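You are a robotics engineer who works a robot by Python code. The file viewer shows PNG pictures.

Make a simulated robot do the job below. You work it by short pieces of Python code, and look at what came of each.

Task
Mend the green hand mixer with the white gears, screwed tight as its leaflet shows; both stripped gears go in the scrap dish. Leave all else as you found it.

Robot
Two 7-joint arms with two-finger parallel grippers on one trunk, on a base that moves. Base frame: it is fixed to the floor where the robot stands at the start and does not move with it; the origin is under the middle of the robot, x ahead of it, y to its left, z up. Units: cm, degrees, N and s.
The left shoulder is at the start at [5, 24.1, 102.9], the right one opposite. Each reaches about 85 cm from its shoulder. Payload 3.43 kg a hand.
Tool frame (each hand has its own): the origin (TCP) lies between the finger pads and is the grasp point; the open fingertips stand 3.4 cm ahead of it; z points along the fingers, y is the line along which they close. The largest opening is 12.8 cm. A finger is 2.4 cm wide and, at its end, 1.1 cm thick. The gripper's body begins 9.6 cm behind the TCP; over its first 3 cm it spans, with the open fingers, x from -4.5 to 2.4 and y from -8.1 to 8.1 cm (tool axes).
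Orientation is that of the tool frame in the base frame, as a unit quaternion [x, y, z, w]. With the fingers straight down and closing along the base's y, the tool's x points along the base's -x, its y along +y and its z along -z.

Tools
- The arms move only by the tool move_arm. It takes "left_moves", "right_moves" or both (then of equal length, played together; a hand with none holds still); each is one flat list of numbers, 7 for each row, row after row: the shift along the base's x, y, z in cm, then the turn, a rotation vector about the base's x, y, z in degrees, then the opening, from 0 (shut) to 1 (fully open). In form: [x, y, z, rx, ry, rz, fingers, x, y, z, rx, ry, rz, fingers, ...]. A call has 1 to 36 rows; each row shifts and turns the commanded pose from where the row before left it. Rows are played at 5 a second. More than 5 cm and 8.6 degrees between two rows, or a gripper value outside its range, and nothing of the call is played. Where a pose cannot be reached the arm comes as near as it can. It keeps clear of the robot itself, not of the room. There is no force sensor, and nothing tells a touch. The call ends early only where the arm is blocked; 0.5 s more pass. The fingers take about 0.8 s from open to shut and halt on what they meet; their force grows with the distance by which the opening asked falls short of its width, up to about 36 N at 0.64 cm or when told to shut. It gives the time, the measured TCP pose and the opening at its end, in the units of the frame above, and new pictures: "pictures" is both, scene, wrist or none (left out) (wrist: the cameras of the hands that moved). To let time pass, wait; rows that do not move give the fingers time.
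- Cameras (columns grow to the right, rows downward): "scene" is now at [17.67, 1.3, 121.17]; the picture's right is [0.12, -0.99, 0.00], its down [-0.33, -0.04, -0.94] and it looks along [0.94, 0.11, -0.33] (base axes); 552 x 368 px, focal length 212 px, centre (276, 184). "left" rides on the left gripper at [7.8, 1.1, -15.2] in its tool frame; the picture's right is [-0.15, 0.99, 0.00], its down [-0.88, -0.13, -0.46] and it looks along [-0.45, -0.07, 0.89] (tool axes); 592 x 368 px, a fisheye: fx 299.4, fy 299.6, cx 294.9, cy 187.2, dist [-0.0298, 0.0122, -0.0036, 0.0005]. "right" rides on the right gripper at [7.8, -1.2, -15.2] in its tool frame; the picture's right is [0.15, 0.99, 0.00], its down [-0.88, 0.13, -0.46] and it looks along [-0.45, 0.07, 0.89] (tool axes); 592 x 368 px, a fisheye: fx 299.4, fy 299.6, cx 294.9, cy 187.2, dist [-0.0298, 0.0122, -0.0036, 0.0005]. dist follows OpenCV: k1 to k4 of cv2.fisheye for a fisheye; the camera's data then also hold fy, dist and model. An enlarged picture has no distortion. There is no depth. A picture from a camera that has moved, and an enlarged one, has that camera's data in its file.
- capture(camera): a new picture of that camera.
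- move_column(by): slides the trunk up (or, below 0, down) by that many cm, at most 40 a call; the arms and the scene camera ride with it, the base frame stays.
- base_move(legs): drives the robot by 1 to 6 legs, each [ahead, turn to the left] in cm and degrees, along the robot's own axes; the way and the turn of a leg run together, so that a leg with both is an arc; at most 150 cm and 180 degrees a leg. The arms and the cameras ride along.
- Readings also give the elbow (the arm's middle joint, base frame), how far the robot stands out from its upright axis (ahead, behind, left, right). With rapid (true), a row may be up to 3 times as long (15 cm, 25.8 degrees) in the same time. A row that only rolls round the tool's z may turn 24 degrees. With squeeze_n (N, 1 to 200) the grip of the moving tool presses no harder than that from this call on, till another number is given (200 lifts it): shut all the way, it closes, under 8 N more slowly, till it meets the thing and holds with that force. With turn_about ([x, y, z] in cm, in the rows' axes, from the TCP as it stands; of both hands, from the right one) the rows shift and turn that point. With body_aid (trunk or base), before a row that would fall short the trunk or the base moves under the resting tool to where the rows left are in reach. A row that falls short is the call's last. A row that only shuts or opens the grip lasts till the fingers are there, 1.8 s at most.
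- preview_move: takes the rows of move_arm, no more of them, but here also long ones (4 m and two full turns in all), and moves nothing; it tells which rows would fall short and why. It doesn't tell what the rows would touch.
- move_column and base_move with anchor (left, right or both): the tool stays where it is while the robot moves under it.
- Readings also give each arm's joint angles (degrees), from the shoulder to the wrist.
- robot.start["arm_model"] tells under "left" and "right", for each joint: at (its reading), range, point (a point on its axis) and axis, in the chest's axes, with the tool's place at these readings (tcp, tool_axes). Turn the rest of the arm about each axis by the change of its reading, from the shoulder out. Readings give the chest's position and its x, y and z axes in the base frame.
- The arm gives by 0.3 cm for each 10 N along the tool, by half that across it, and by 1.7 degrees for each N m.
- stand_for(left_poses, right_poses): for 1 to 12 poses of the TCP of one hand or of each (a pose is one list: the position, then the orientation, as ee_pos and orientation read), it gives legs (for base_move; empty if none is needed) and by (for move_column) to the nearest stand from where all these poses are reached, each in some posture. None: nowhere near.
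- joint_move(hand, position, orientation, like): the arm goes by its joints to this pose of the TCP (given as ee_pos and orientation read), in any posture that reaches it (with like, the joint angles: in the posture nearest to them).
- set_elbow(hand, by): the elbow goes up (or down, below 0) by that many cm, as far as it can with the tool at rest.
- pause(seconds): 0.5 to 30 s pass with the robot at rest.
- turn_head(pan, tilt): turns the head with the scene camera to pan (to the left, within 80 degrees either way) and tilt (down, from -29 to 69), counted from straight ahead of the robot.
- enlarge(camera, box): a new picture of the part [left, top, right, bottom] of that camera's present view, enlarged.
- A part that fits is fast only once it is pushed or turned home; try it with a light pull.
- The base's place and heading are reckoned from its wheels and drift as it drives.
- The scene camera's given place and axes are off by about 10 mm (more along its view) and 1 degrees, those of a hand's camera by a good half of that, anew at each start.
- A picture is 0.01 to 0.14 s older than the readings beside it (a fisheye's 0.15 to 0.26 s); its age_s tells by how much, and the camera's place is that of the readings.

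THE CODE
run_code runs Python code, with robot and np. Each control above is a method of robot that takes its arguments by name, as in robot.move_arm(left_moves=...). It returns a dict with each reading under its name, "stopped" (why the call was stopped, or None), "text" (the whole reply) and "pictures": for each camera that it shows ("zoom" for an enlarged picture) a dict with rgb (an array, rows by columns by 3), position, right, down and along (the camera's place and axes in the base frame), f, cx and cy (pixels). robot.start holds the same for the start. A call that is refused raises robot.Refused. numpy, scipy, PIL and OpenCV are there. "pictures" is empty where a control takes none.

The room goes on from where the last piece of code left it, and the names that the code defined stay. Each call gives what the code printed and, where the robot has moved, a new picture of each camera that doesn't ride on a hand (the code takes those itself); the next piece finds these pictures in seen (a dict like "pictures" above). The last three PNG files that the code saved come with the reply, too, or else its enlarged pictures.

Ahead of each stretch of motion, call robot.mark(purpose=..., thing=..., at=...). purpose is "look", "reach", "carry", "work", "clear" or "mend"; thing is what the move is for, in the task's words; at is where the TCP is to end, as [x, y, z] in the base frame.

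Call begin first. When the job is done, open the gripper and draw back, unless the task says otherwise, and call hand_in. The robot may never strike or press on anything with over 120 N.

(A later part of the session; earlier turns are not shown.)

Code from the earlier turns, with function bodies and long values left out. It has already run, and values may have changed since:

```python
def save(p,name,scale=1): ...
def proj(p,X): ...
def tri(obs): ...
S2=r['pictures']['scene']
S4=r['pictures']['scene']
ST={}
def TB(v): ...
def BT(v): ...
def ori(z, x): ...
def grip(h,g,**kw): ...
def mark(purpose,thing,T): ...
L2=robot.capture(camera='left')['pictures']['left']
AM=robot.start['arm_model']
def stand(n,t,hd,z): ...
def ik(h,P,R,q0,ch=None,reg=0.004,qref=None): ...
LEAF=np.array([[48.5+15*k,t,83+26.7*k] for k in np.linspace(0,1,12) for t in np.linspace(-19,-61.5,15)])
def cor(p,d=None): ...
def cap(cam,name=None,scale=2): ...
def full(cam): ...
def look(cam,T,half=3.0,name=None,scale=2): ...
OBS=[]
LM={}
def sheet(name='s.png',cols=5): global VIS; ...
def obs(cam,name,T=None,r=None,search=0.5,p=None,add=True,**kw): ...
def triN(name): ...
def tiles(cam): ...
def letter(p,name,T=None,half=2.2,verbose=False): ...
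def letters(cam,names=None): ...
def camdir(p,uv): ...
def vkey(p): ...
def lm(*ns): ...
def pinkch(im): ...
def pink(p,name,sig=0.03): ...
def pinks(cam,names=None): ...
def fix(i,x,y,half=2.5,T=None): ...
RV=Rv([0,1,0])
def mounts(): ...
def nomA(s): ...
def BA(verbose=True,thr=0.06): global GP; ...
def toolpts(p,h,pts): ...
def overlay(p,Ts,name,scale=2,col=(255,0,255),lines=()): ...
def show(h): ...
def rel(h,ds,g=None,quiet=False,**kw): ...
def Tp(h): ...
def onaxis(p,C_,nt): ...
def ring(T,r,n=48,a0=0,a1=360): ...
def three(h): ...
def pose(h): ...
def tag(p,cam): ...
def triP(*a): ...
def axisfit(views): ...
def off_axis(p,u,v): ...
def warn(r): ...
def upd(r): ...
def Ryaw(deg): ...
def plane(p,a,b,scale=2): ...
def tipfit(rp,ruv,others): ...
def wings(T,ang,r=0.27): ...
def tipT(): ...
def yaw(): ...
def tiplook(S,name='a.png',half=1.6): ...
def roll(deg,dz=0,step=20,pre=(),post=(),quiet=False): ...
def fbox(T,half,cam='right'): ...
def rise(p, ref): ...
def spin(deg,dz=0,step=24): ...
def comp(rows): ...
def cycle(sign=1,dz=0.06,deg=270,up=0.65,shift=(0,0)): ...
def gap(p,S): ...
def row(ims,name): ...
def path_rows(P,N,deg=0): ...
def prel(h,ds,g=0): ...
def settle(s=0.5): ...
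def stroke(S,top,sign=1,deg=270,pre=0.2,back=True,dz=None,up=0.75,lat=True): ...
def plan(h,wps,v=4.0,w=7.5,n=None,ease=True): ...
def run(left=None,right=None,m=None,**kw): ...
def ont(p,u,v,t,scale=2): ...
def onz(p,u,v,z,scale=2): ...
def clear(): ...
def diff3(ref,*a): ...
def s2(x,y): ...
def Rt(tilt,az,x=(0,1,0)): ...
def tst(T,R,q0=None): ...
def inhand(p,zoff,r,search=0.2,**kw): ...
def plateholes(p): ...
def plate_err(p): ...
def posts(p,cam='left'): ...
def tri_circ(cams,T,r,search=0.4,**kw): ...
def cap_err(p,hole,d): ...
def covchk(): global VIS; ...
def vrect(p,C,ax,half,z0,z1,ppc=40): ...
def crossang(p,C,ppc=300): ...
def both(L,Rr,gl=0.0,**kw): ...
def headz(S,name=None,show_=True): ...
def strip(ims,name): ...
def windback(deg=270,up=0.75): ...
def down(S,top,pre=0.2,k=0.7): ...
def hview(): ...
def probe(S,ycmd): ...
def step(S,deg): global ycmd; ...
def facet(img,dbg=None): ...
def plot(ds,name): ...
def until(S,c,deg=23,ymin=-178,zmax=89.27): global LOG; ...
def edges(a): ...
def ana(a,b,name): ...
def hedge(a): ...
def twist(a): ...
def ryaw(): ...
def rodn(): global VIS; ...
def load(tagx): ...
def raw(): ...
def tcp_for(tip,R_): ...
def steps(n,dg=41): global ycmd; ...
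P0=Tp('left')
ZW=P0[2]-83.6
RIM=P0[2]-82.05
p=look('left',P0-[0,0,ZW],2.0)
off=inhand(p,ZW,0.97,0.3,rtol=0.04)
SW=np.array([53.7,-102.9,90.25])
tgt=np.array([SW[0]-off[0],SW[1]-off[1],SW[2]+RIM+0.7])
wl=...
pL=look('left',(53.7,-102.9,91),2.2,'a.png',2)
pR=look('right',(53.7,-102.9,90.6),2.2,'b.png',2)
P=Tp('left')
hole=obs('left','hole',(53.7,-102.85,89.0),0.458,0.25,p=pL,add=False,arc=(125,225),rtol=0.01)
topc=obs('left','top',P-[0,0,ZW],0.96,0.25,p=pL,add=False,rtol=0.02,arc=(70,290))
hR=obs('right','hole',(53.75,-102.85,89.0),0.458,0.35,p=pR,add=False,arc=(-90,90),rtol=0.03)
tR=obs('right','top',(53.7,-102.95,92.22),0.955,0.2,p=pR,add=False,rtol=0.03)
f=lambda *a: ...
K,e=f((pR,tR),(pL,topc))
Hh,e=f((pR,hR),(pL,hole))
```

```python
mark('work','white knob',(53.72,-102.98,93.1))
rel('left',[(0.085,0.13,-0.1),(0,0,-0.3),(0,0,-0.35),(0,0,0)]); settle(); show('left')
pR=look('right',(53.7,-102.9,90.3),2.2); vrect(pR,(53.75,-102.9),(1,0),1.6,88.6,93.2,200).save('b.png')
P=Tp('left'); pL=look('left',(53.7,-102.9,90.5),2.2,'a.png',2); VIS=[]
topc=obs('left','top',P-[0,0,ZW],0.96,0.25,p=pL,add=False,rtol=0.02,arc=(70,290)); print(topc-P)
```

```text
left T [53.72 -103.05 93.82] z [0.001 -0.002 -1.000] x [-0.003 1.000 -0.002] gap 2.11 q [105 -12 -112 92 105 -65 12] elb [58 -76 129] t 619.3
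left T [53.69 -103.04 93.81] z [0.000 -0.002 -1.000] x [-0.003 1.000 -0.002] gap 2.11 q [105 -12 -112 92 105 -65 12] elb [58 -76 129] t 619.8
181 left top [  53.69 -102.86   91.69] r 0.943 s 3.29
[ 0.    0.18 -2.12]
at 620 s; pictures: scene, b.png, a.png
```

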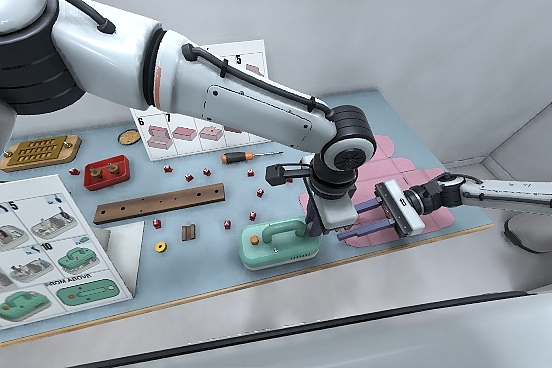

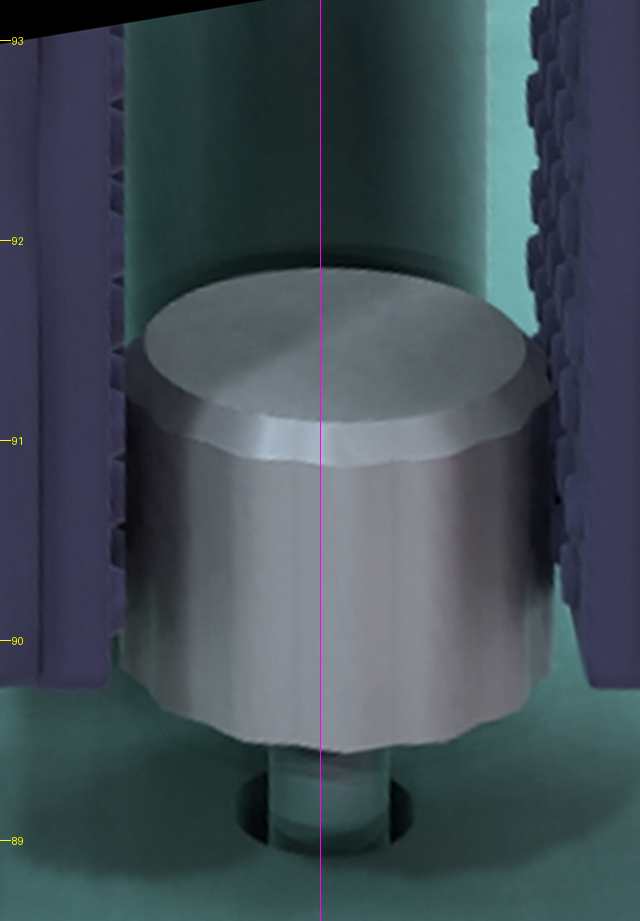

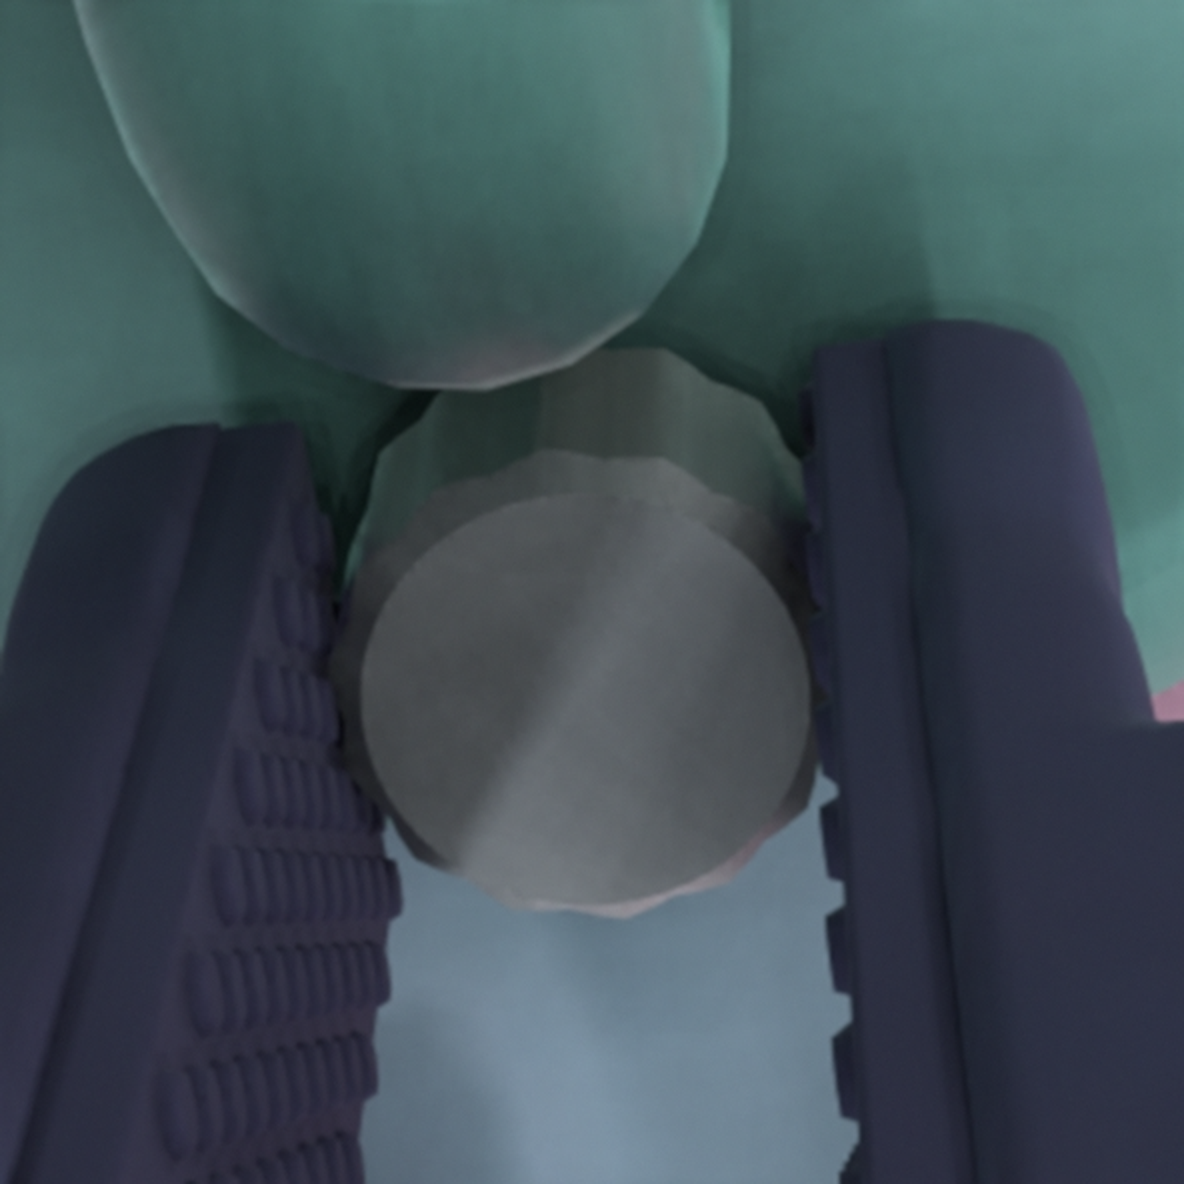

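```python
z0=Tp('left')[2]
rel('left',[(-0.02,0,-0.3),(0,0,-0.35),(0,0,0)],quiet=True); print('cmd',round(z0-0.65,2),Tp('left'))
rel('left',[(0,0,-0.25),(0,0,-0.2),(0,0,0)],quiet=True); settle(); print('cmd',round(z0-1.1,2),Tp('left'))
pR=look('right',(53.7,-102.9,90.3),2.2); vrect(pR,(53.75,-102.9),(1,0),1.6,88.2,92.2,200).save('b.png')
P=Tp('left'); pL=look('left',(53.7,-102.9,90.5),2.2,'a.png',2); VIS=[]
topc=obs('left','top',P-[0,0,ZW],0.96,0.25,p=pL,add=False,rtol=0.02,arc=(70,290)); print(topc-P)
```

```text
cmd 93.16 [  53.79 -102.89   93.2 ]
cmd 92.71 [  53.71 -102.9    92.93]
181 left top [  53.72 -102.72   90.81] r 0.943 s 3.2
[ 0.    0.18 -2.12]
at 622 s; pictures: scene, b.png, a.png
```

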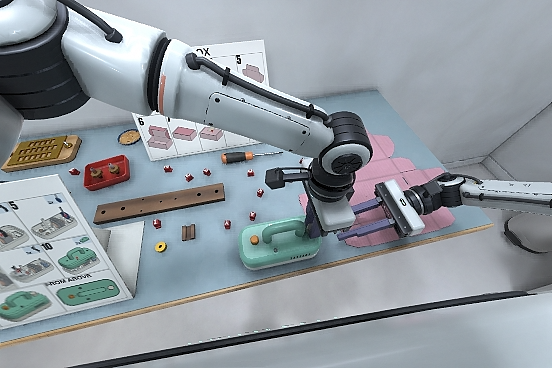

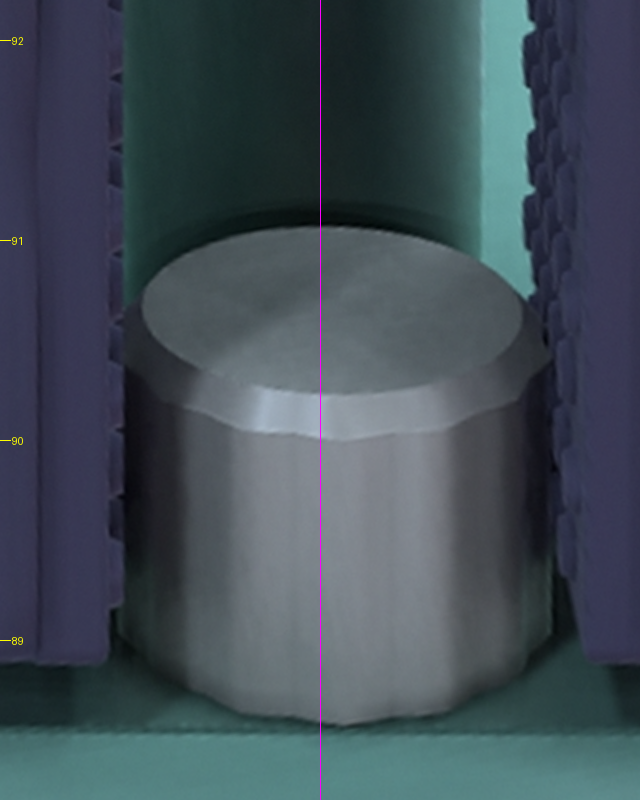

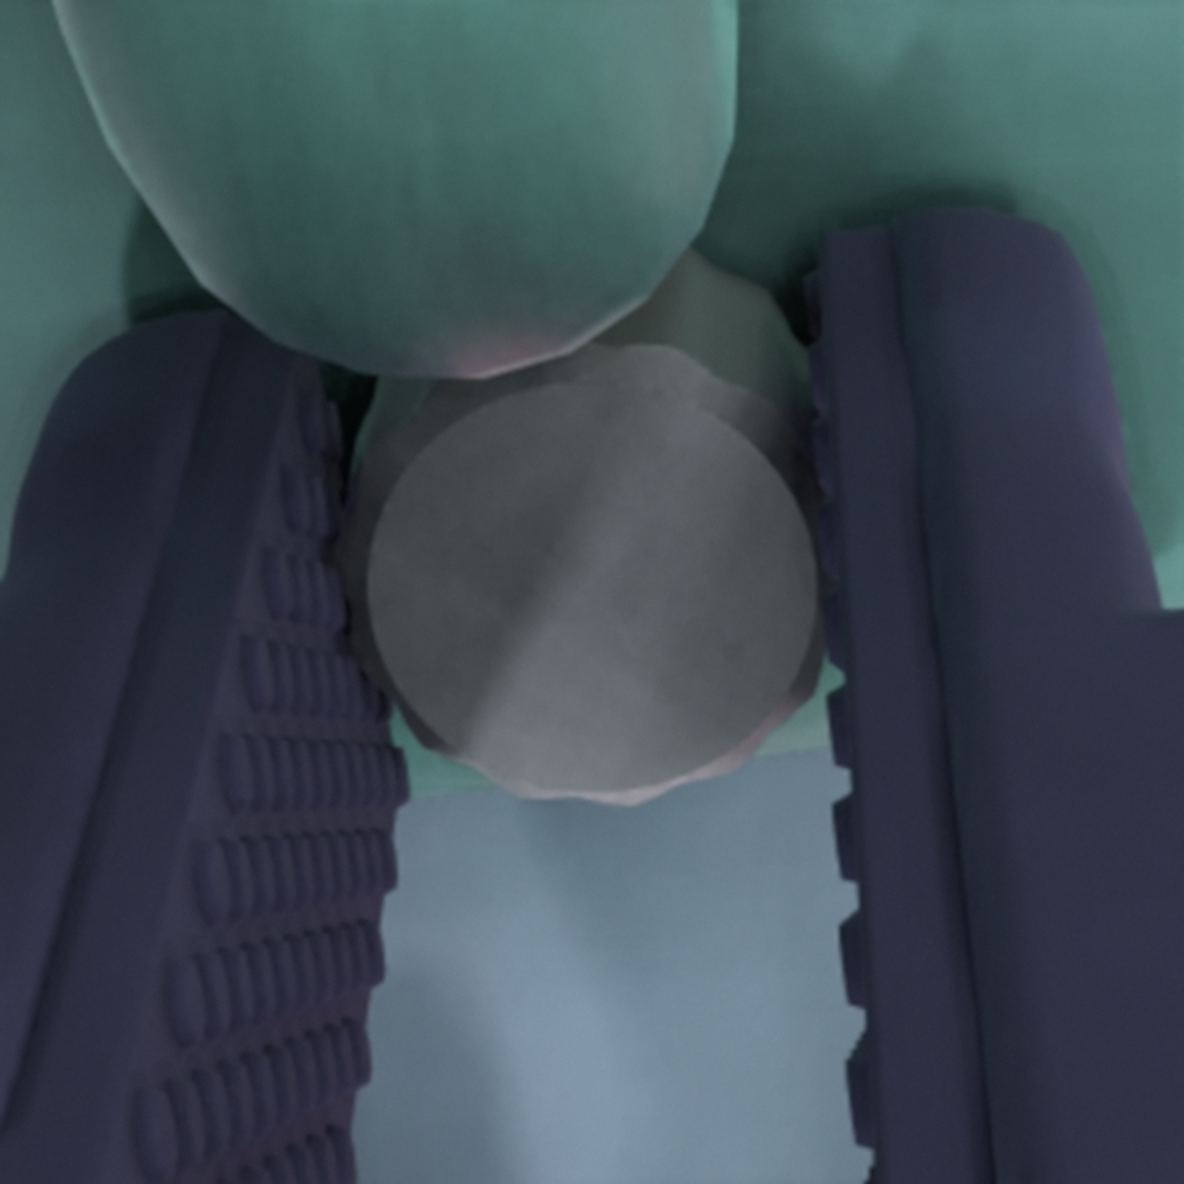

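```python
rel('left',[(0,0,-0.22),(0,0,0),(0,0,0)],quiet=True); settle(); print('cmd',round(z0-1.32,2),Tp('left'))
pR=look('right',(53.7,-102.9,89.8),2.2,'a.png',2); vrect(pR,(53.75,-102.9),(1,0),1.6,88.2,92.2,200).save('b.png')
print([(o['id'],o['name'],o['p']['cam'],o['p'].get('time')) for o in OBS][:200])
print({k:np.round(v['T'],2).tolist() for k,v in LM.items()})
```

```text
cmd 92.49 [  53.72 -102.94   92.94]
[(0, 'or1', 'left', 66.7), (1, 'wh1', 'left', 66.7), (2, 'sn1', 'left', 66.7), (3, 'sf1', 'left', 66.7), (4, 'or1', 'right', 66.7), (5, 'wh1', 'right', 66.7), (6, 'sn1', 'right', 66.7), (7, 'sf1', 'right', 66.7), (8, 'or1', 'scene', 66.7), (9, 'wh1', 'scene', 66.7), (10, 'sn1', 'scene', 66.7), (11, 'sf1', 'scene', 66.7), (12, 'wh1', 'right', 66.7), (13, 'sn1', 'right', 66.7), (14, 'sf1', 'right', 66.7), (15, 'h1', 'right', 66.7), (16, 'h1', 'scene', None), (17, 'h2', 'right', 66.7), (18, 'h2', 'scene', None), (19, 'h1', 'right', None), (20, 'h1', 'left', None), (21, 'A', 'left', 66.7), (22, 'K', 'left', 66.7), (23, 'C', 'left', 66.7), (24, 'P', 'left', 66.7), (25, 'L', 'left', 66.7), (26, 'A2', 'left', 66.7), (27, 'A', 'right', 66.7), (28, 'Y', 'right', 66.7), (29, 'K', 'right', 66.7), (30, 'C', 'right', 66.7), (31, 'P', 'right', 66.7), (32, 'L', 'right', 66.7), (33, 'A2', 'right', 66.7), (34, 'E2', 'right', 66.7), (35, 'S', 'right', 66.7), (36, 'I', 'scene', 66.7), (37, 'A', 'right', None), (38, 'A', 'scene', None), (39, 'Y', 'scene', None), (40, 'K', 'right', None), (41, 'K', 'scene', None), (42, 'C', 'right', None), (43, 'P', 'right', None), (44, 'L', 'right', None), (45, 'L', 'scene', None), (46, 'A2', 'right', None), (47, 'A2', 'scene', None), (48, 'E', 'scene', None), (49, 'I', 'scene', None), (50, 'p1', 'right', 66.7), (51, 'p2', 'right', 66.7), (52, 'p3',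 'right', 66.7), (53, 'p6', 'right', 66.7), (54, 'p4', 'left', 66.7), (55, 'p5', 'left', 66.7), (56, 'p4', 'scene', 66.7), (57, 'p5', 'scene', 66.7), (58, 'p6', 'scene', 66.7), (59, 'p1', 'right', None), (60, 'p1', 'scene', None), (61, 'p3', 'scene', None), (62, 'p5', 'right', None), (63, 'p6', 'right', None), (64, 'p6', 'scene', None), (65, 'p1', 'left', None), (66, 'p3', 'left', None), (67, 'A', 'left', 70.8), (68, 'Y', 'left', 70.8), (69, 'K', 'left', 70.8), (70, 'C', 'left', 70.8), (71, 'P', 'left', 70.8), (72, 'L', 'left', 70.8), (73, 'A2', 'left', 70.8), (74, 'E2', 'left', 70.8), (75, 'A', 'right', 70.8), (76, 'Y', 'right', 70.8), (77, 'K', 'right', 70.8), (78, 'C', 'right', 70.8), (79, 'P', 'right', 70.8), (80, 'L', 'right', 70.8), (81, 'A2', 'right', 70.8), (82, 'L', 'scene', 70.8), (83, 'A2', 'scene', 70.8), (84, 'I', 'scene', 70.8), (85, 'P', 'scene', 70.8), (86, 'or2', 'left', 70.8), (87, 'sn2', 'left', 70.8), (88, 'h1', 'left', 70.8), (89, 'wh2', 'right', 70.8), (90, 'sn2', 'right', 70.8), (91, 'sf2', 'right', 70.8), (92, 'h1', 'right', 70.8), (93, 'h2', 'right', 70.8), (94, 'wh2', 'scene', 70.8), (95, 'sn2', 'scene', 70.8), (96, 'sf2', 'scene', 70.8), (97, 'h1', 'scene', 70.8), (98, 'h2', 'scene', 70.8), (99, 'or3', 'left', 71.8), (100, 'sn3', 'left', 71.8), (101, 'wh3', 'right', 71.8), (102, 'sn3', 'right', 71.8), (103, 'sf3', 'right', 71.8), (104, 'wh3', 'scene', 71.8), (105, 'sn3', 'scene', 71.8), (106, 'or3', 'left', 74.1), (107, 'oh3', 'left', 75.6), (108, 'wh3', 'left', 83.7), (109, 'sn3', 'left', 83.7), (110, 'sf3', 'left', 83.7), (111, 'oh3', 'scene', 83.7), (112, 'K', 'left', 83.7), (113, 'P', 'left', 83.7), (114, 'L', 'left', 83.7), (115, 'A2', 'left', 83.7), (116, 'C', 'left', 83.7), (117, 'sf4', 'right', 113.7), (118, 'sn4', 'right', 113.7), (119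, 'sf4', 'left', 113.7), (120, 'sn4', 'scene', 113.7), (121, 'sn4', 'left', 113.7), (122, 'A', 'left', 113.7), (123, 'Y', 'left', 113.7), (124, 'K', 'left', 113.7), (125, 'C', 'left', 113.7), (126, 'P', 'left', 113.7), (127, 'E2', 'left', 113.7), (128, 'S', 'left', 113.7), (129, 'A', 'right', 113.7), (130, 'K', 'right', 113.7), (131, 'P', 'right', 113.7), (132, 'L', 'right', 113.7), (133, 'A', 'scene', 113.7), (134, 'Y', 'scene', 113.7), (135, 'K', 'scene', 113.7), (136, 'C', 'scene', 113.7), (137, 'E2', 'scene', 113.7), (138, 'S', 'scene', 113.7), (139, 'I', 'scene', 113.7), (140, 'h1', 'left', 113.7), (141, 'h2', 'left', 113.7), (142, 'h1', 'scene', 113.7), (143, 'h2', 'scene', 113.7), (144, 'sn5', 'scene', 173.4), (145, 'sn5', 'right', 173.4), (146, 'sn5', 'left', 177.8), (147, 'sn5', 'scene', 177.8), (148, 'sn5', 'right', 177.8), (149, 'A', 'left', 177.8), (150, 'K', 'left', 177.8), (151, 'P', 'left', 177.8), (152, 'C', 'left', 177.8), (153, 'E2', 'left', 177.8), (154, 'h1', 'left', 177.8), (155, 'A', 'scene', 177.8), (156, 'Y', 'scene', 177.8), (157, 'I', 'scene', 177.8), (158, 'h2', 'scene', 177.8), (159, 'A', 'right', 177.8), (160, 'K', 'right', 177.8), (161, 'P', 'right', 177.8), (162, 'L', 'right', 177.8), (163, 'oh5', 'left', 239.6), (164, 'ws5', 'right', 239.6), (165, 'oh5', 'scene', 239.6), (166, 'ws5', 'scene', 239.6), (167, 'oh6', 'left', 243.3), (168, 'oh6', 'scene', 243.3), (169, 'pn', 'scene', 247.1), (170, 'pn', 'right', 247.1), (171, 'pf', 'scene', 247.1), (172, 'pf', 'right', 247.1), (173, 'cn', 'scene', 247.1), (174, 'cn', 'right', 247.1), (175, 'cf', 'scene', 247.1), (176, 'cf', 'right', 247.1), (177, 'rod', 'scene', 247.1), (178, 'rod', 'right', 247.1), (179, 'en', 'scene', 252.8), (180, 'ef', 'scene', 252.8)]
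{'or1': [53.7, -89.42, 91.16], 'wh1': [53.74, -102.67, 90.83], 'sn1': [50.81, -93.65, 89.7], 'sf1': [56.58, -93.96, 89.7], 'h1': [73.12, -81.05, 83.47], 'h2': [73.08, -76.03, 83.47], 'A': [63.48, -90.31, 84.0], 'Y': [62.32, -83.08, 84.0], 'K': [70.34, -93.5, 84.0], 'C': [78.06, -91.76, 84.0], 'P': [73.15, -103.0, 84.0], 'L': [70.94, -108.5, 84.01], 'A2': [79.26, -109.02, 84.0], 'E2': [81.22, -78.35, 84.0], 'S': [80.6, -72.9, 84.0], 'E': [85.34, -66.32, 84.0], 'I': [66.6, -64.79, 84.0], 'p1': [55.83, -104.43, 82.18], 'p2': [67.4, -104.2, 82.0], 'p3': [55.19, -111.37, 82.16], 'p4': [72.9, -112.19, 82.17], 'p5': [84.6, -113.33, 82.16], 'p6': [50.59, -112.33, 82.18], 'or2': [53.61, -89.28, 91.42], 'wh2': [53.6, -102.69, 90.68], 'sn2': [50.68, -93.65, 89.48], 'sf2': [56.49, -93.6, 89.48], 'or3': [53.65, -89.28, 91.36], 'wh3': [53.64, -102.71, 90.66], 'sn3': [50.71, -93.65, 89.45], 'sf3': [56.53, -93.65, 89.47], 'oh3': [53.69, -89.45, 89.01], 'sn4': [50.75, -93.65, 89.48], 'sf4': [56.56, -93.66, 89.49], 'sn5': [50.69, -93.75, 89.48], 'oh5': [53.65, -89.55, 89.0], 'ws5': [53.62, -102.8, 89.0], 'oh6': [53.64, -89.4, 96.1], 'pn': [50.74, -93.76, 88.69], 'pf': [56.55, -93.72, 88.69], 'cn': [51.48, -91.73, 87.96], 'cf': [55.83, -91.72, 87.78], 'rod': [53.7, -89.49, 90.33], 'en': [71.1, -60.53, 83.49], 'ef': [74.82, -60.51, 83.49]}
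at 623 s; pictures: scene, a.png, b.png
```

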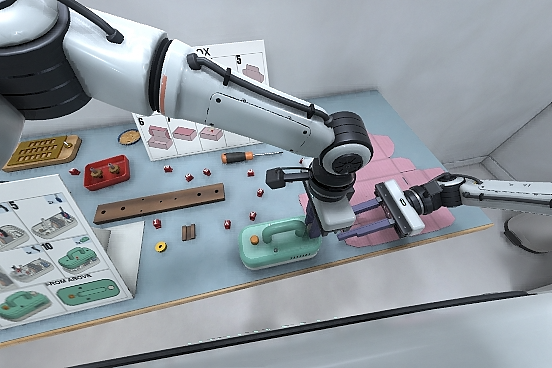

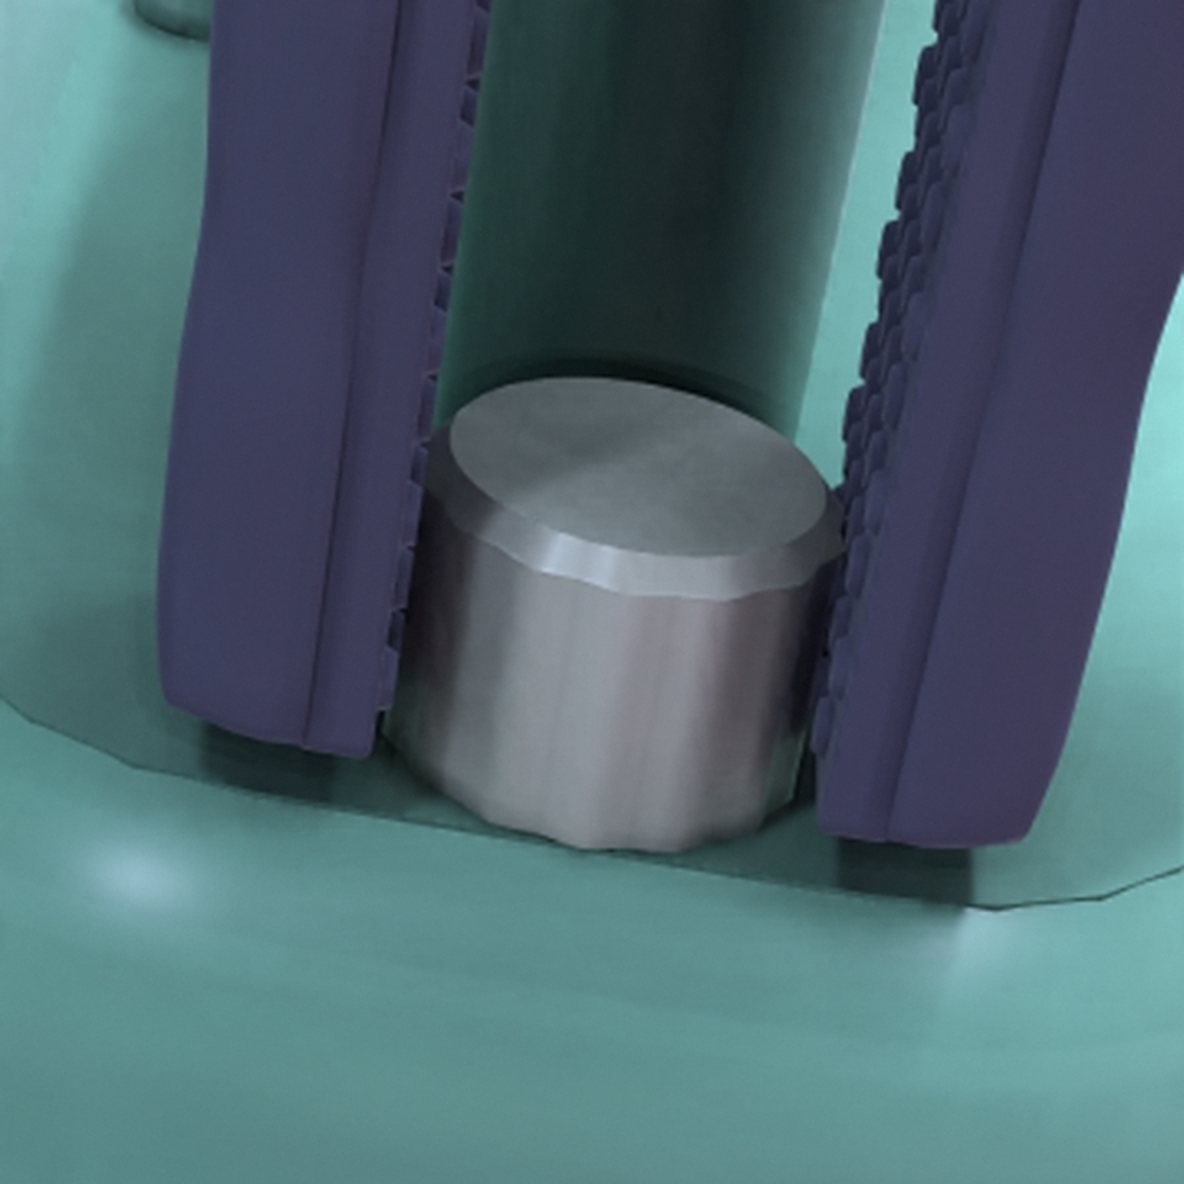

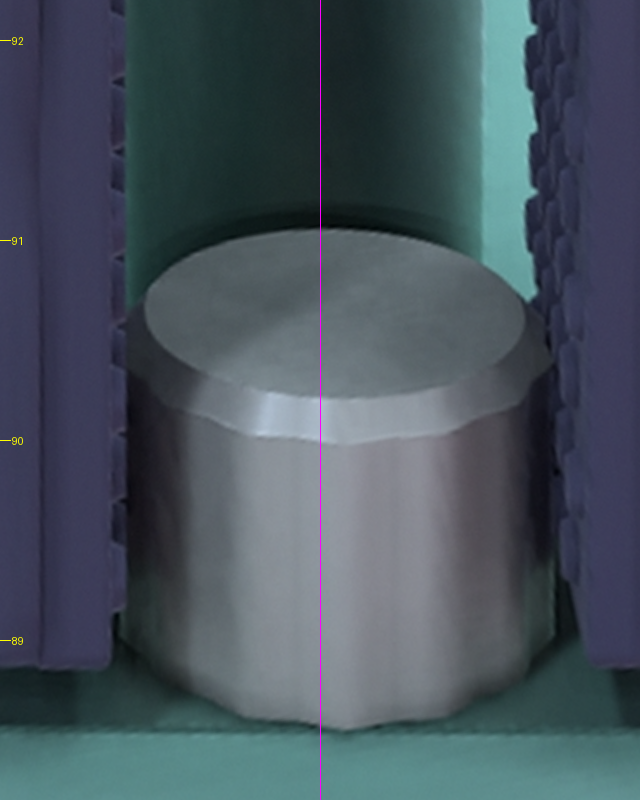

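```python
old=OBS[101]['p']; save(old,'a.png',2); print(BT(cor(old)['position']),BT(cor(pR)['position']))
vrect(old,(53.64,-102.75),(1,0),1.6,88.2,92.2,200).save('b.png')
print(LEAF)
```

```text
[  52.27 -113.93   98.23] [  52.7  -124.42  100.26]
[[ 48.5  -19.    83.  ]
 [ 48.5  -22.04  83.  ]
 [ 48.5  -25.07  83.  ]
 [ 48.5  -28.11  83.  ]
 [ 48.5  -31.14  83.  ]
 [ 48.5  -34.18  83.  ]
 [ 48.5  -37.21  83.  ]
 [ 48.5  -40.25  83.  ]
 [ 48.5  -43.29  83.  ]
 [ 48.5  -46.32  83.  ]
 [ 48.5  -49.36  83.  ]
 [ 48.5  -52.39  83.  ]
 [ 48.5  -55.43  83.  ]
 [ 48.5  -58.46  83.  ]
 [ 48.5  -61.5   83.  ]
 [ 49.86 -19.    85.43]
 [ 49.86 -22.04  85.43]
 [ 49.86 -25.07  85.43]
 [ 49.86 -28.11  85.43]
 [ 49.86 -31.14  85.43]
 [ 49.86 -34.18  85.43]
 [ 49.86 -37.21  85.43]
 [ 49.86 -40.25  85.43]
 [ 49.86 -43.29  85.43]
 [ 49.86 -46.32  85.43]
 [ 49.86 -49.36  85.43]
 [ 49.86 -52.39  85.43]
 [ 49.86 -55.43  85.43]
 [ 49.86 -58.46  85.43]
 [ 49.86 -61.5   85.43]
 [ 51.23 -19.    87.85]
 [ 51.23 -22.04  87.85]
 [ 51.23 -25.07  87.85]
 [ 51.23 -28.11  87.85]
 [ 51.23 -31.14  87.85]
 [ 51.23 -34.18  87.85]
 [ 51.23 -37.21  87.85]
 [ 51.23 -40.25  87.85]
 [ 51.23 -43.29  87.85]
 [ 51.23 -46.32  87.85]
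 [ 51.23 -49.36  87.85]
 [ 51.23 -52.39  87.85]
 [ 51.23 -55.43  87.85]
 [ 51.23 -58.46  87.85]
 [ 51.23 -61.5   87.85]
 [ 52.59 -19.    90.28]
 [ 52.59 -22.04  90.28]
 [ 52.59 -25.07  90.28]
 [ 52.59 -28.11  90.28]
 [ 52.59 -31.14  90.28]
 [ 52.59 -34.18  90.28]
 [ 52.59 -37.21  90.28]
 [ 52.59 -40.25  90.28]
 [ 52.59 -43.29  90.28]
 [ 52.59 -46.32  90.28]
 [ 52.59 -49.36  90.28]
 [ 52.59 -52.39  90.28]
 [ 52.59 -55.43  90.28]
 [ 52.59 -58.46  90.28]
 [ 52.59 -61.5   90.28]
 [ 53.95 -19.    92.71]
 [ 53.95 -22.04  92.71]
 [ 53.95 -25.07  92.71]
 [ 53.95 -28.11  92.71]
 [ 53.95 -31.14  92.71]
 [ 53.95 -34.18  92.71]
 [ 53.95 -37.21  92.71]
 [ 53.95 -40.25  92.71]
 [ 53.95 -43.29  92.71]
 [ 53.95 -46.32  92.71]
 [ 53.95 -49.36  92.71]
 [ 53.95 -52.39  92.71]
 [ 53.95 -55.43  92.71]
 [ 53.95 -58.46  92.71]
 [ 53.95 -61.5   92.71]
 [ 55.32 -19.    95.14]
 [ 55.32 -22.04  95.14]
 [ 55.32 -25.07  95.14]
 [ 55.32 -28.11  95.14]
 [ 55.32 -31.14  95.14]
 [ 55.32 -34.18  95.14]
 [ 55.32 -37.21  95.14]
 [ 55.32 -40.25  95.14]
 [ 55.32 -43.29  95.14]
 [ 55.32 -46.32  95.14]
 [ 55.32 -49.36  95.14]
 [ 55.32 -52.39  95.14]
 [ 55.32 -55.43  95.14]
 [ 55.32 -58.46  95.14]
 [ 55.32 -61.5   95.14]
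 [ 56.68 -19.    97.56]
 [ 56.68 -22.04  97.56]
 [ 56.68 -25.07  97.56]
 [ 56.68 -28.11  97.56]
 [ 56.68 -31.14  97.56]
 [ 56.68 -34.18  97.56]
 [ 56.68 -37.21  97.56]
 [ 56.68 -40.25  97.56]
 [ 56.68 -43.29  97.56]
 [ 56.68 -46.32  97.56]
 [ 56.68 -49.36  97.56]
 [ 56.68 -52.39  97.56]
 [ 56.68 -55.43  97.56]
 [ 56.68 -58.46  97.56]
 [ 56.68 -61.5   97.56]
 [ 58.05 -19.    99.99]
 [ 58.05 -22.04  99.99]
 [ 58.05 -25.07  99.99]
 [ 58.05 -28.11  99.99]
 [ 58.05 -31.14  99.99]
 [ 58.05 -34.18  99.99]
 [ 58.05 -37.21  99.99]
 [ 58.05 -40.25  99.99]
 [ 58.05 -43.29  99.99]
 [ 58.05 -46.32  99.99]
 [ 58.05 -49.36  99.99]
 [ 58.05 -52.39  99.99]
 [ 58.05 -55.43  99.99]
 [ 58.05 -58.46  99.99]
 [ 58.05 -61.5   99.99]
 [ 59.41 -19.   102.42]
 [ 59.41 -22.04 102.42]
 [ 59.41 -25.07 102.42]
 [ 59.41 -28.11 102.42]
 [ 59.41 -31.14 102.42]
 [ 59.41 -34.18 102.42]
 [ 59.41 -37.21 102.42]
 [ 59.41 -40.25 102.42]
 [ 59.41 -43.29 102.42]
 [ 59.41 -46.32 102.42]
 [ 59.41 -49.36 102.42]
 [ 59.41 -52.39 102.42]
 [ 59.41 -55.43 102.42]
 [ 59.41 -58.46 102.42]
 [ 59.41 -61.5  102.42]
 [ 60.77 -19.   104.85]
 [ 60.77 -22.04 104.85]
 [ 60.77 -25.07 104.85]
 [ 60.77 -28.11 104.85]
 [ 60.77 -31.14 104.85]
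 [ 60.77 -34.18 104.85]
 [ 60.77 -37.21 104.85]
 [ 60.77 -40.25 104.85]
 [ 60.77 -43.29 104.85]
 [ 60.77 -46.32 104.85]
 [ 60.77 -49.36 104.85]
 [ 60.77 -52.39 104.85]
 [ 60.77 -55.43 104.85]
 [ 60.77 -58.46 104.85]
 [ 60.77 -61.5  104.85]
 [ 62.14 -19.   107.27]
 [ 62.14 -22.04 107.27]
 [ 62.14 -25.07 107.27]
 [ 62.14 -28.11 107.27]
 [ 62.14 -31.14 107.27]
 [ 62.14 -34.18 107.27]
 [ 62.14 -37.21 107.27]
 [ 62.14 -40.25 107.27]
 [ 62.14 -43.29 107.27]
 [ 62.14 -46.32 107.27]
 [ 62.14 -49.36 107.27]
 [ 62.14 -52.39 107.27]
 [ 62.14 -55.43 107.27]
 [ 62.14 -58.46 107.27]
 [ 62.14 -61.5  107.27]
 [ 63.5  -19.   109.7 ]
 [ 63.5  -22.04 109.7 ]
 [ 63.5  -25.07 109.7 ]
 [ 63.5  -28.11 109.7 ]
 [ 63.5  -31.14 109.7 ]
 [ 63.5  -34.18 109.7 ]
 [ 63.5  -37.21 109.7 ]
 [ 63.5  -40.25 109.7 ]
 [ 63.5  -43.29 109.7 ]
 [ 63.5  -46.32 109.7 ]
 [ 63.5  -49.36 109.7 ]
 [ 63.5  -52.39 109.7 ]
 [ 63.5  -55.43 109.7 ]
 [ 63.5  -58.46 109.7 ]
 [ 63.5  -61.5  109.7 ]]
at 623 s; pictures: a.png, b.png
```

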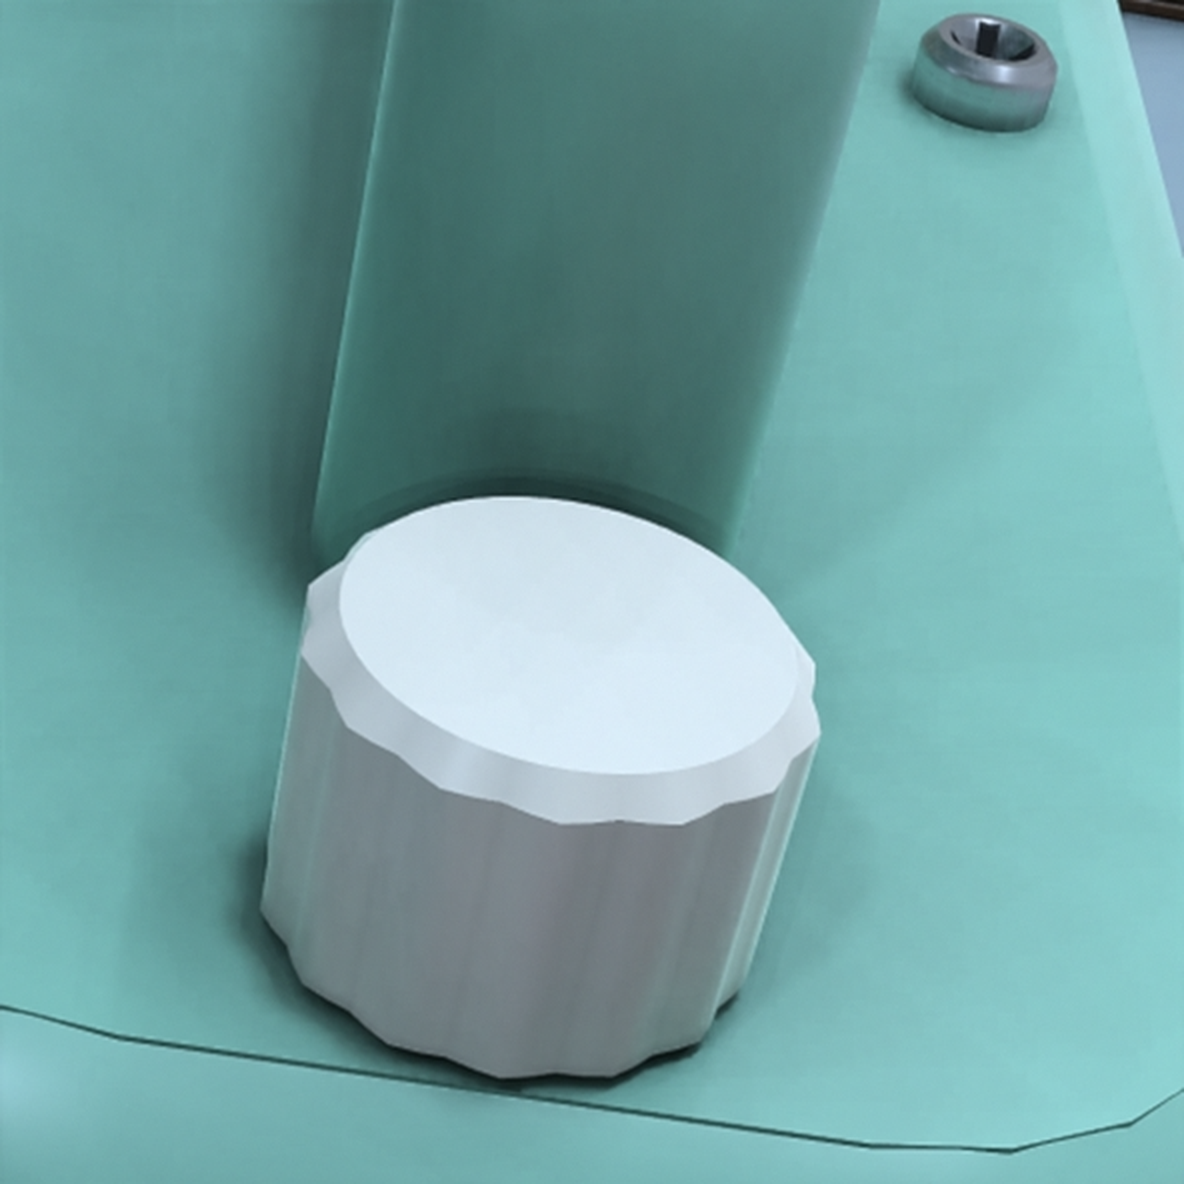

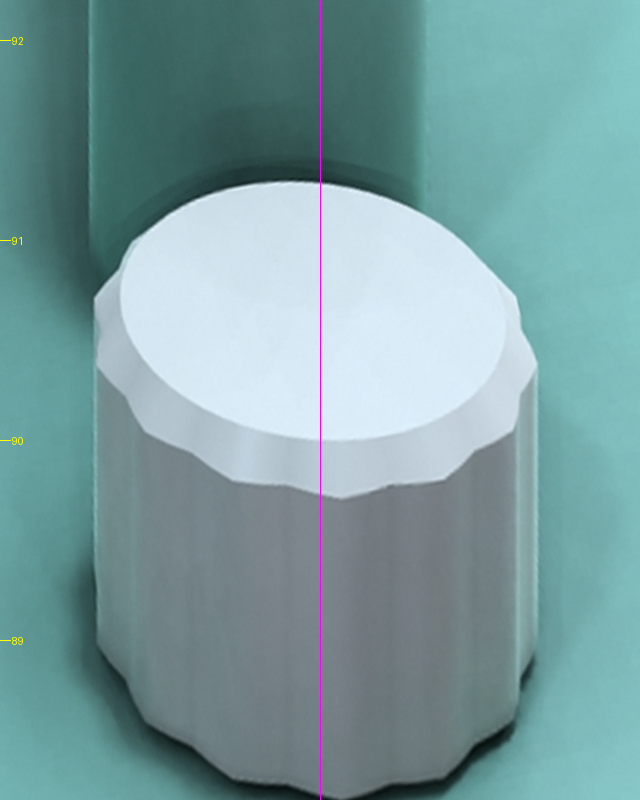

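```python
def ispic(v): return isinstance(v,dict) and 'rgb' in v and 'position' in v
L_=[]
for k,v in list(globals().items()):
    vs=[(k,v)] if ispic(v) else ([(f'{k}[{i}]',x) for i,x in enumerate(v) if ispic(x)] if isinstance(v,(list,tuple)) else ([(f'{k}[{i!r}]',x) for i,x in v.items() if ispic(x)] if isinstance(v,dict) else []))
    for n_,x in vs:
        pos=BT(np.array(x['position']))
        if pos[1]>-45: L_.append((n_,x.get('cam'),x.get('time'),pos.round(0).tolist(),round(x['f']),x['rgb'].shape[:2]))
for x in L_: print(x)
print(AM['left']['range'])
q0=ST['left_joint angles']
for tilt in (15,20,25):
    R_=ori([np.sin(np.radians(tilt)),0,-np.cos(np.radians(tilt))],[0,1,0]); zt=np.array([np.sin(np.radians(tilt)),0,-np.cos(np.radians(tilt))])
    q,e,E,W=ik('left',TB(np.array([53.73,-96.55,94.3])-1.3*zt),R_,q0); print(tilt,'pick',q.round(0),round(e,2),E.round(0),W.round(0))
    for hd,nb,tb in ((-49,16.05,-11.9),(-49,19,-11.9),(-65,18,-8),(-35,21,-14)):
        for zc in (122.3,112):
            q2,e,E,W=ik('left',TB(np.array([102.5,0.13,94.3])-1.3*zt),R_,q,ch=stand(nb,tb,hd,zc)); print('    ',hd,nb,tb,zc,q2.round(0),round(e,2),E.round(0),W.round(0))
```

```text
('S0', None, None, [17.0, -6.0, 121.0], 212, (368, 552))
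('L0', None, None, [50.0, 22.0, 119.0], 299, (368, 592))
('R0', None, None, [30.0, -20.0, 119.0], 299, (368, 592))
('S1', None, None, [14.0, 4.0, 120.0], 212, (368, 552))
('S2', None, None, [8.0, -13.0, 120.0], 212, (368, 552))
('S3', None, None, [15.0, -8.0, 137.0], 212, (368, 552))
('S4', 'scene', None, [30.0, -19.0, 137.0], 212, (368, 552))
('L1', None, None, [70.0, -14.0, 139.0], 299, (368, 592))
('M1', None, None, [30.0, -19.0, 137.0], 1561, (368, 552))
('Z1', None, None, [70.0, -14.0, 139.0], 1251, (592, 592))
('Z2', None, None, [70.0, -14.0, 139.0], 673, (592, 592))
('Z3', None, None, [70.0, -14.0, 139.0], 662, (592, 592))
('Z4', None, None, [70.0, -14.0, 139.0], 744, (592, 592))
('L2', None, None, [93.0, 8.0, 116.0], 299, (368, 592))
('Z5', None, None, [93.0, 8.0, 116.0], 750, (592, 592))
('M2', None, None, [30.0, -19.0, 137.0], 1115, (368, 552))
('L3', None, None, [93.0, 8.0, 116.0], 299, (368, 592))
('M3', None, None, [30.0, -19.0, 137.0], 1115, (368, 552))
("_full[('left', 306.4)]", 'left', 306.4, [85.0, -44.0, 104.0], 299, (368, 592))
("_full[('left', 336.4)]", 'left', 336.4, [84.0, -39.0, 104.0], 299, (368, 592))
("_full[('left', 340.8)]", 'left', 340.8, [74.0, -43.0, 104.0], 299, (368, 592))
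("_full[('left', 343.7)]", 'left', 343.7, [74.0, -43.0, 106.0], 299, (368, 592))
[[-66.0, 170.0], [-23.0, 147.0], [-147.0, 147.0], [2.0, 144.0], [-164.0, 164.0], [-115.0, 115.0], [-172.0, 172.0]]
15 pick [ 114.   -7. -114.  114.   89.  -64.   33.] 0.0 [ 56. -73. 134.] [ 47. -97. 118.]
     -49 16.05 -11.9 122.3 [  98.   67. -117.   40.  102.  -65.  -69.] 0.02 [ 67.   8. 123.] [ 96.   0. 118.]
     -49 16.05 -11.9 112 [ 113.   66. -118.   39.   96.  -78.  -70.] 0.01 [ 67.   8. 117.] [ 96.   0. 118.]
     -49 19 -11.9 122.3 [ 107.   75. -123.   56.   96.  -65.  -60.] 0.01 [ 69.  12. 124.] [ 96.   0. 118.]
     -49 19 -11.9 112 [ 121.   74. -121.   55.   90.  -80.  -62.] 0.01 [ 69.  12. 116.] [ 96.   0. 118.]
     -65 18 -8 122.3 [ 106.   99. -110.   62.   82.  -72.  -59.] 0.01 [ 69.  13. 121.] [ 96.   0. 118.]
     -65 18 -8 112 [116.  97. -97.  61.  71. -92. -63.] 0.01 [ 69.  12. 111.] [ 96.   0. 118.]
     -35 21 -14 122.3 [  98.   54. -117.   48.  100.  -65.  -61.] 0.01 [ 69.  11. 124.] [ 96.   0. 118.]
     -35 21 -14 112 [ 109.   54. -116.   47.   99.  -77.  -63.] 0.01 [ 68.  12. 118.] [ 96.   0. 118.]
20 pick [ 115.   -9. -114.  116.   84.  -67.   39.] 0.0 [ 56. -74. 134.] [ 45. -97. 118.]
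     -49 16.05 -11.9 122.3 [ 103.   73. -121.   52.   95.  -60.  -61.] 0.01 [ 67.  11. 124.] [ 94.   0. 118.]
     -49 16.05 -11.9 112 [ 118.   72. -120.   51.   90.  -74.  -63.] 0.01 [ 66.  11. 116.] [ 94.   0. 118.]
     -49 19 -11.9 122.3 [ 110.   79. -125.   65.   88.  -61.  -53.] 0.01 [ 68.  14. 124.] [ 94.   0. 118.]
     -49 19 -11.9 112 [ 122.   79. -120.   64.   83.  -78.  -56.] 0.01 [ 68.  15. 115.] [ 94.   0. 118.]
     -65 18 -8 122.3 [ 103.  102. -108.   70.   77.  -68.  -54.] 0.01 [ 68.  15. 121.] [ 94.   0. 118.]
     -65 18 -8 112 [112. 101. -94.  70.  69. -88. -59.] 0.01 [ 68.  14. 110.] [ 94.   0. 118.]
     -35 21 -14 122.3 [ 101.   58. -120.   58.   94.  -59.  -54.] 0.01 [ 68.  14. 125.] [ 94.   0. 118.]
     -35 21 -14 112 [ 112.   58. -119.   57.   94.  -72.  -57.] 0.01 [ 67.  14. 118.] [ 94.   0. 118.]
25 pick [ 115.  -12. -114.  118.   79.  -70.   45.] 0.0 [ 56. -75. 134.] [ 43. -97. 117.]
     -49 16.05 -11.9 122.3 [ 107.   77. -125.   61.   88.  -55.  -53.] 0.01 [ 66.  13. 124.] [ 92.   0. 117.]
     -49 16.05 -11.9 112 [ 120.   77. -120.   61.   83.  -71.  -57.] 0.01 [ 65.  14. 115.] [ 92.   0. 117.]
     -49 19 -11.9 122.3 [ 111.   83. -125.   72.   80.  -58.  -47.] 0.01 [ 67.  16. 123.] [ 92.   0. 117.]
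     -49 19 -11.9 112 [ 122.   83. -117.   72.   77.  -75.  -52.] 0.01 [ 67.  16. 114.] [ 92.   0. 117.]
     -65 18 -8 122.3 [ 100.  106. -107.   77.   72.  -63.  -49.] 0.01 [ 67.  16. 121.] [ 92.   0. 117.]
     -65 18 -8 112 [109. 105. -93.  77.  67. -83. -55.] 0.01 [ 67.  16. 110.] [ 92.   0. 117.]
     -35 21 -14 122.3 [ 104.   61. -125.   66.   88.  -53.  -47.] 0.01 [ 67.  15. 125.] [ 92.   0. 117.]
     -35 21 -14 112 [ 115.   62. -121.   66.   89.  -67.  -51.] 0.01 [ 66.  16. 118.] [ 92.   0. 117.]
at 623 s; pictures: none, as the robot has not moved
```

```python
save(S4,'a.png',2); save(L2,'b.png',2); save(S2,'c.png',2)
p=cap('scene')
for uv in ((490,157),(445,166),(551,110),(551,190)): print(uv,onz(p,uv[0]*2,uv[1]*2,0).round(0))
print('table end',onz(p,754,180,82).round(0),onz(p,985,450,82).round(0))
```

```text
(490, 157) [ 116. -295.    0.]
(445, 166) [ 116. -251.    0.]
(551, 110) [ 158. -406.    0.]
(551, 190) [  78. -315.    0.]
table end [ 113. -153.   82.] [  47. -153.   82.]
at 623 s; pictures: a.png, b.png, c.png
```

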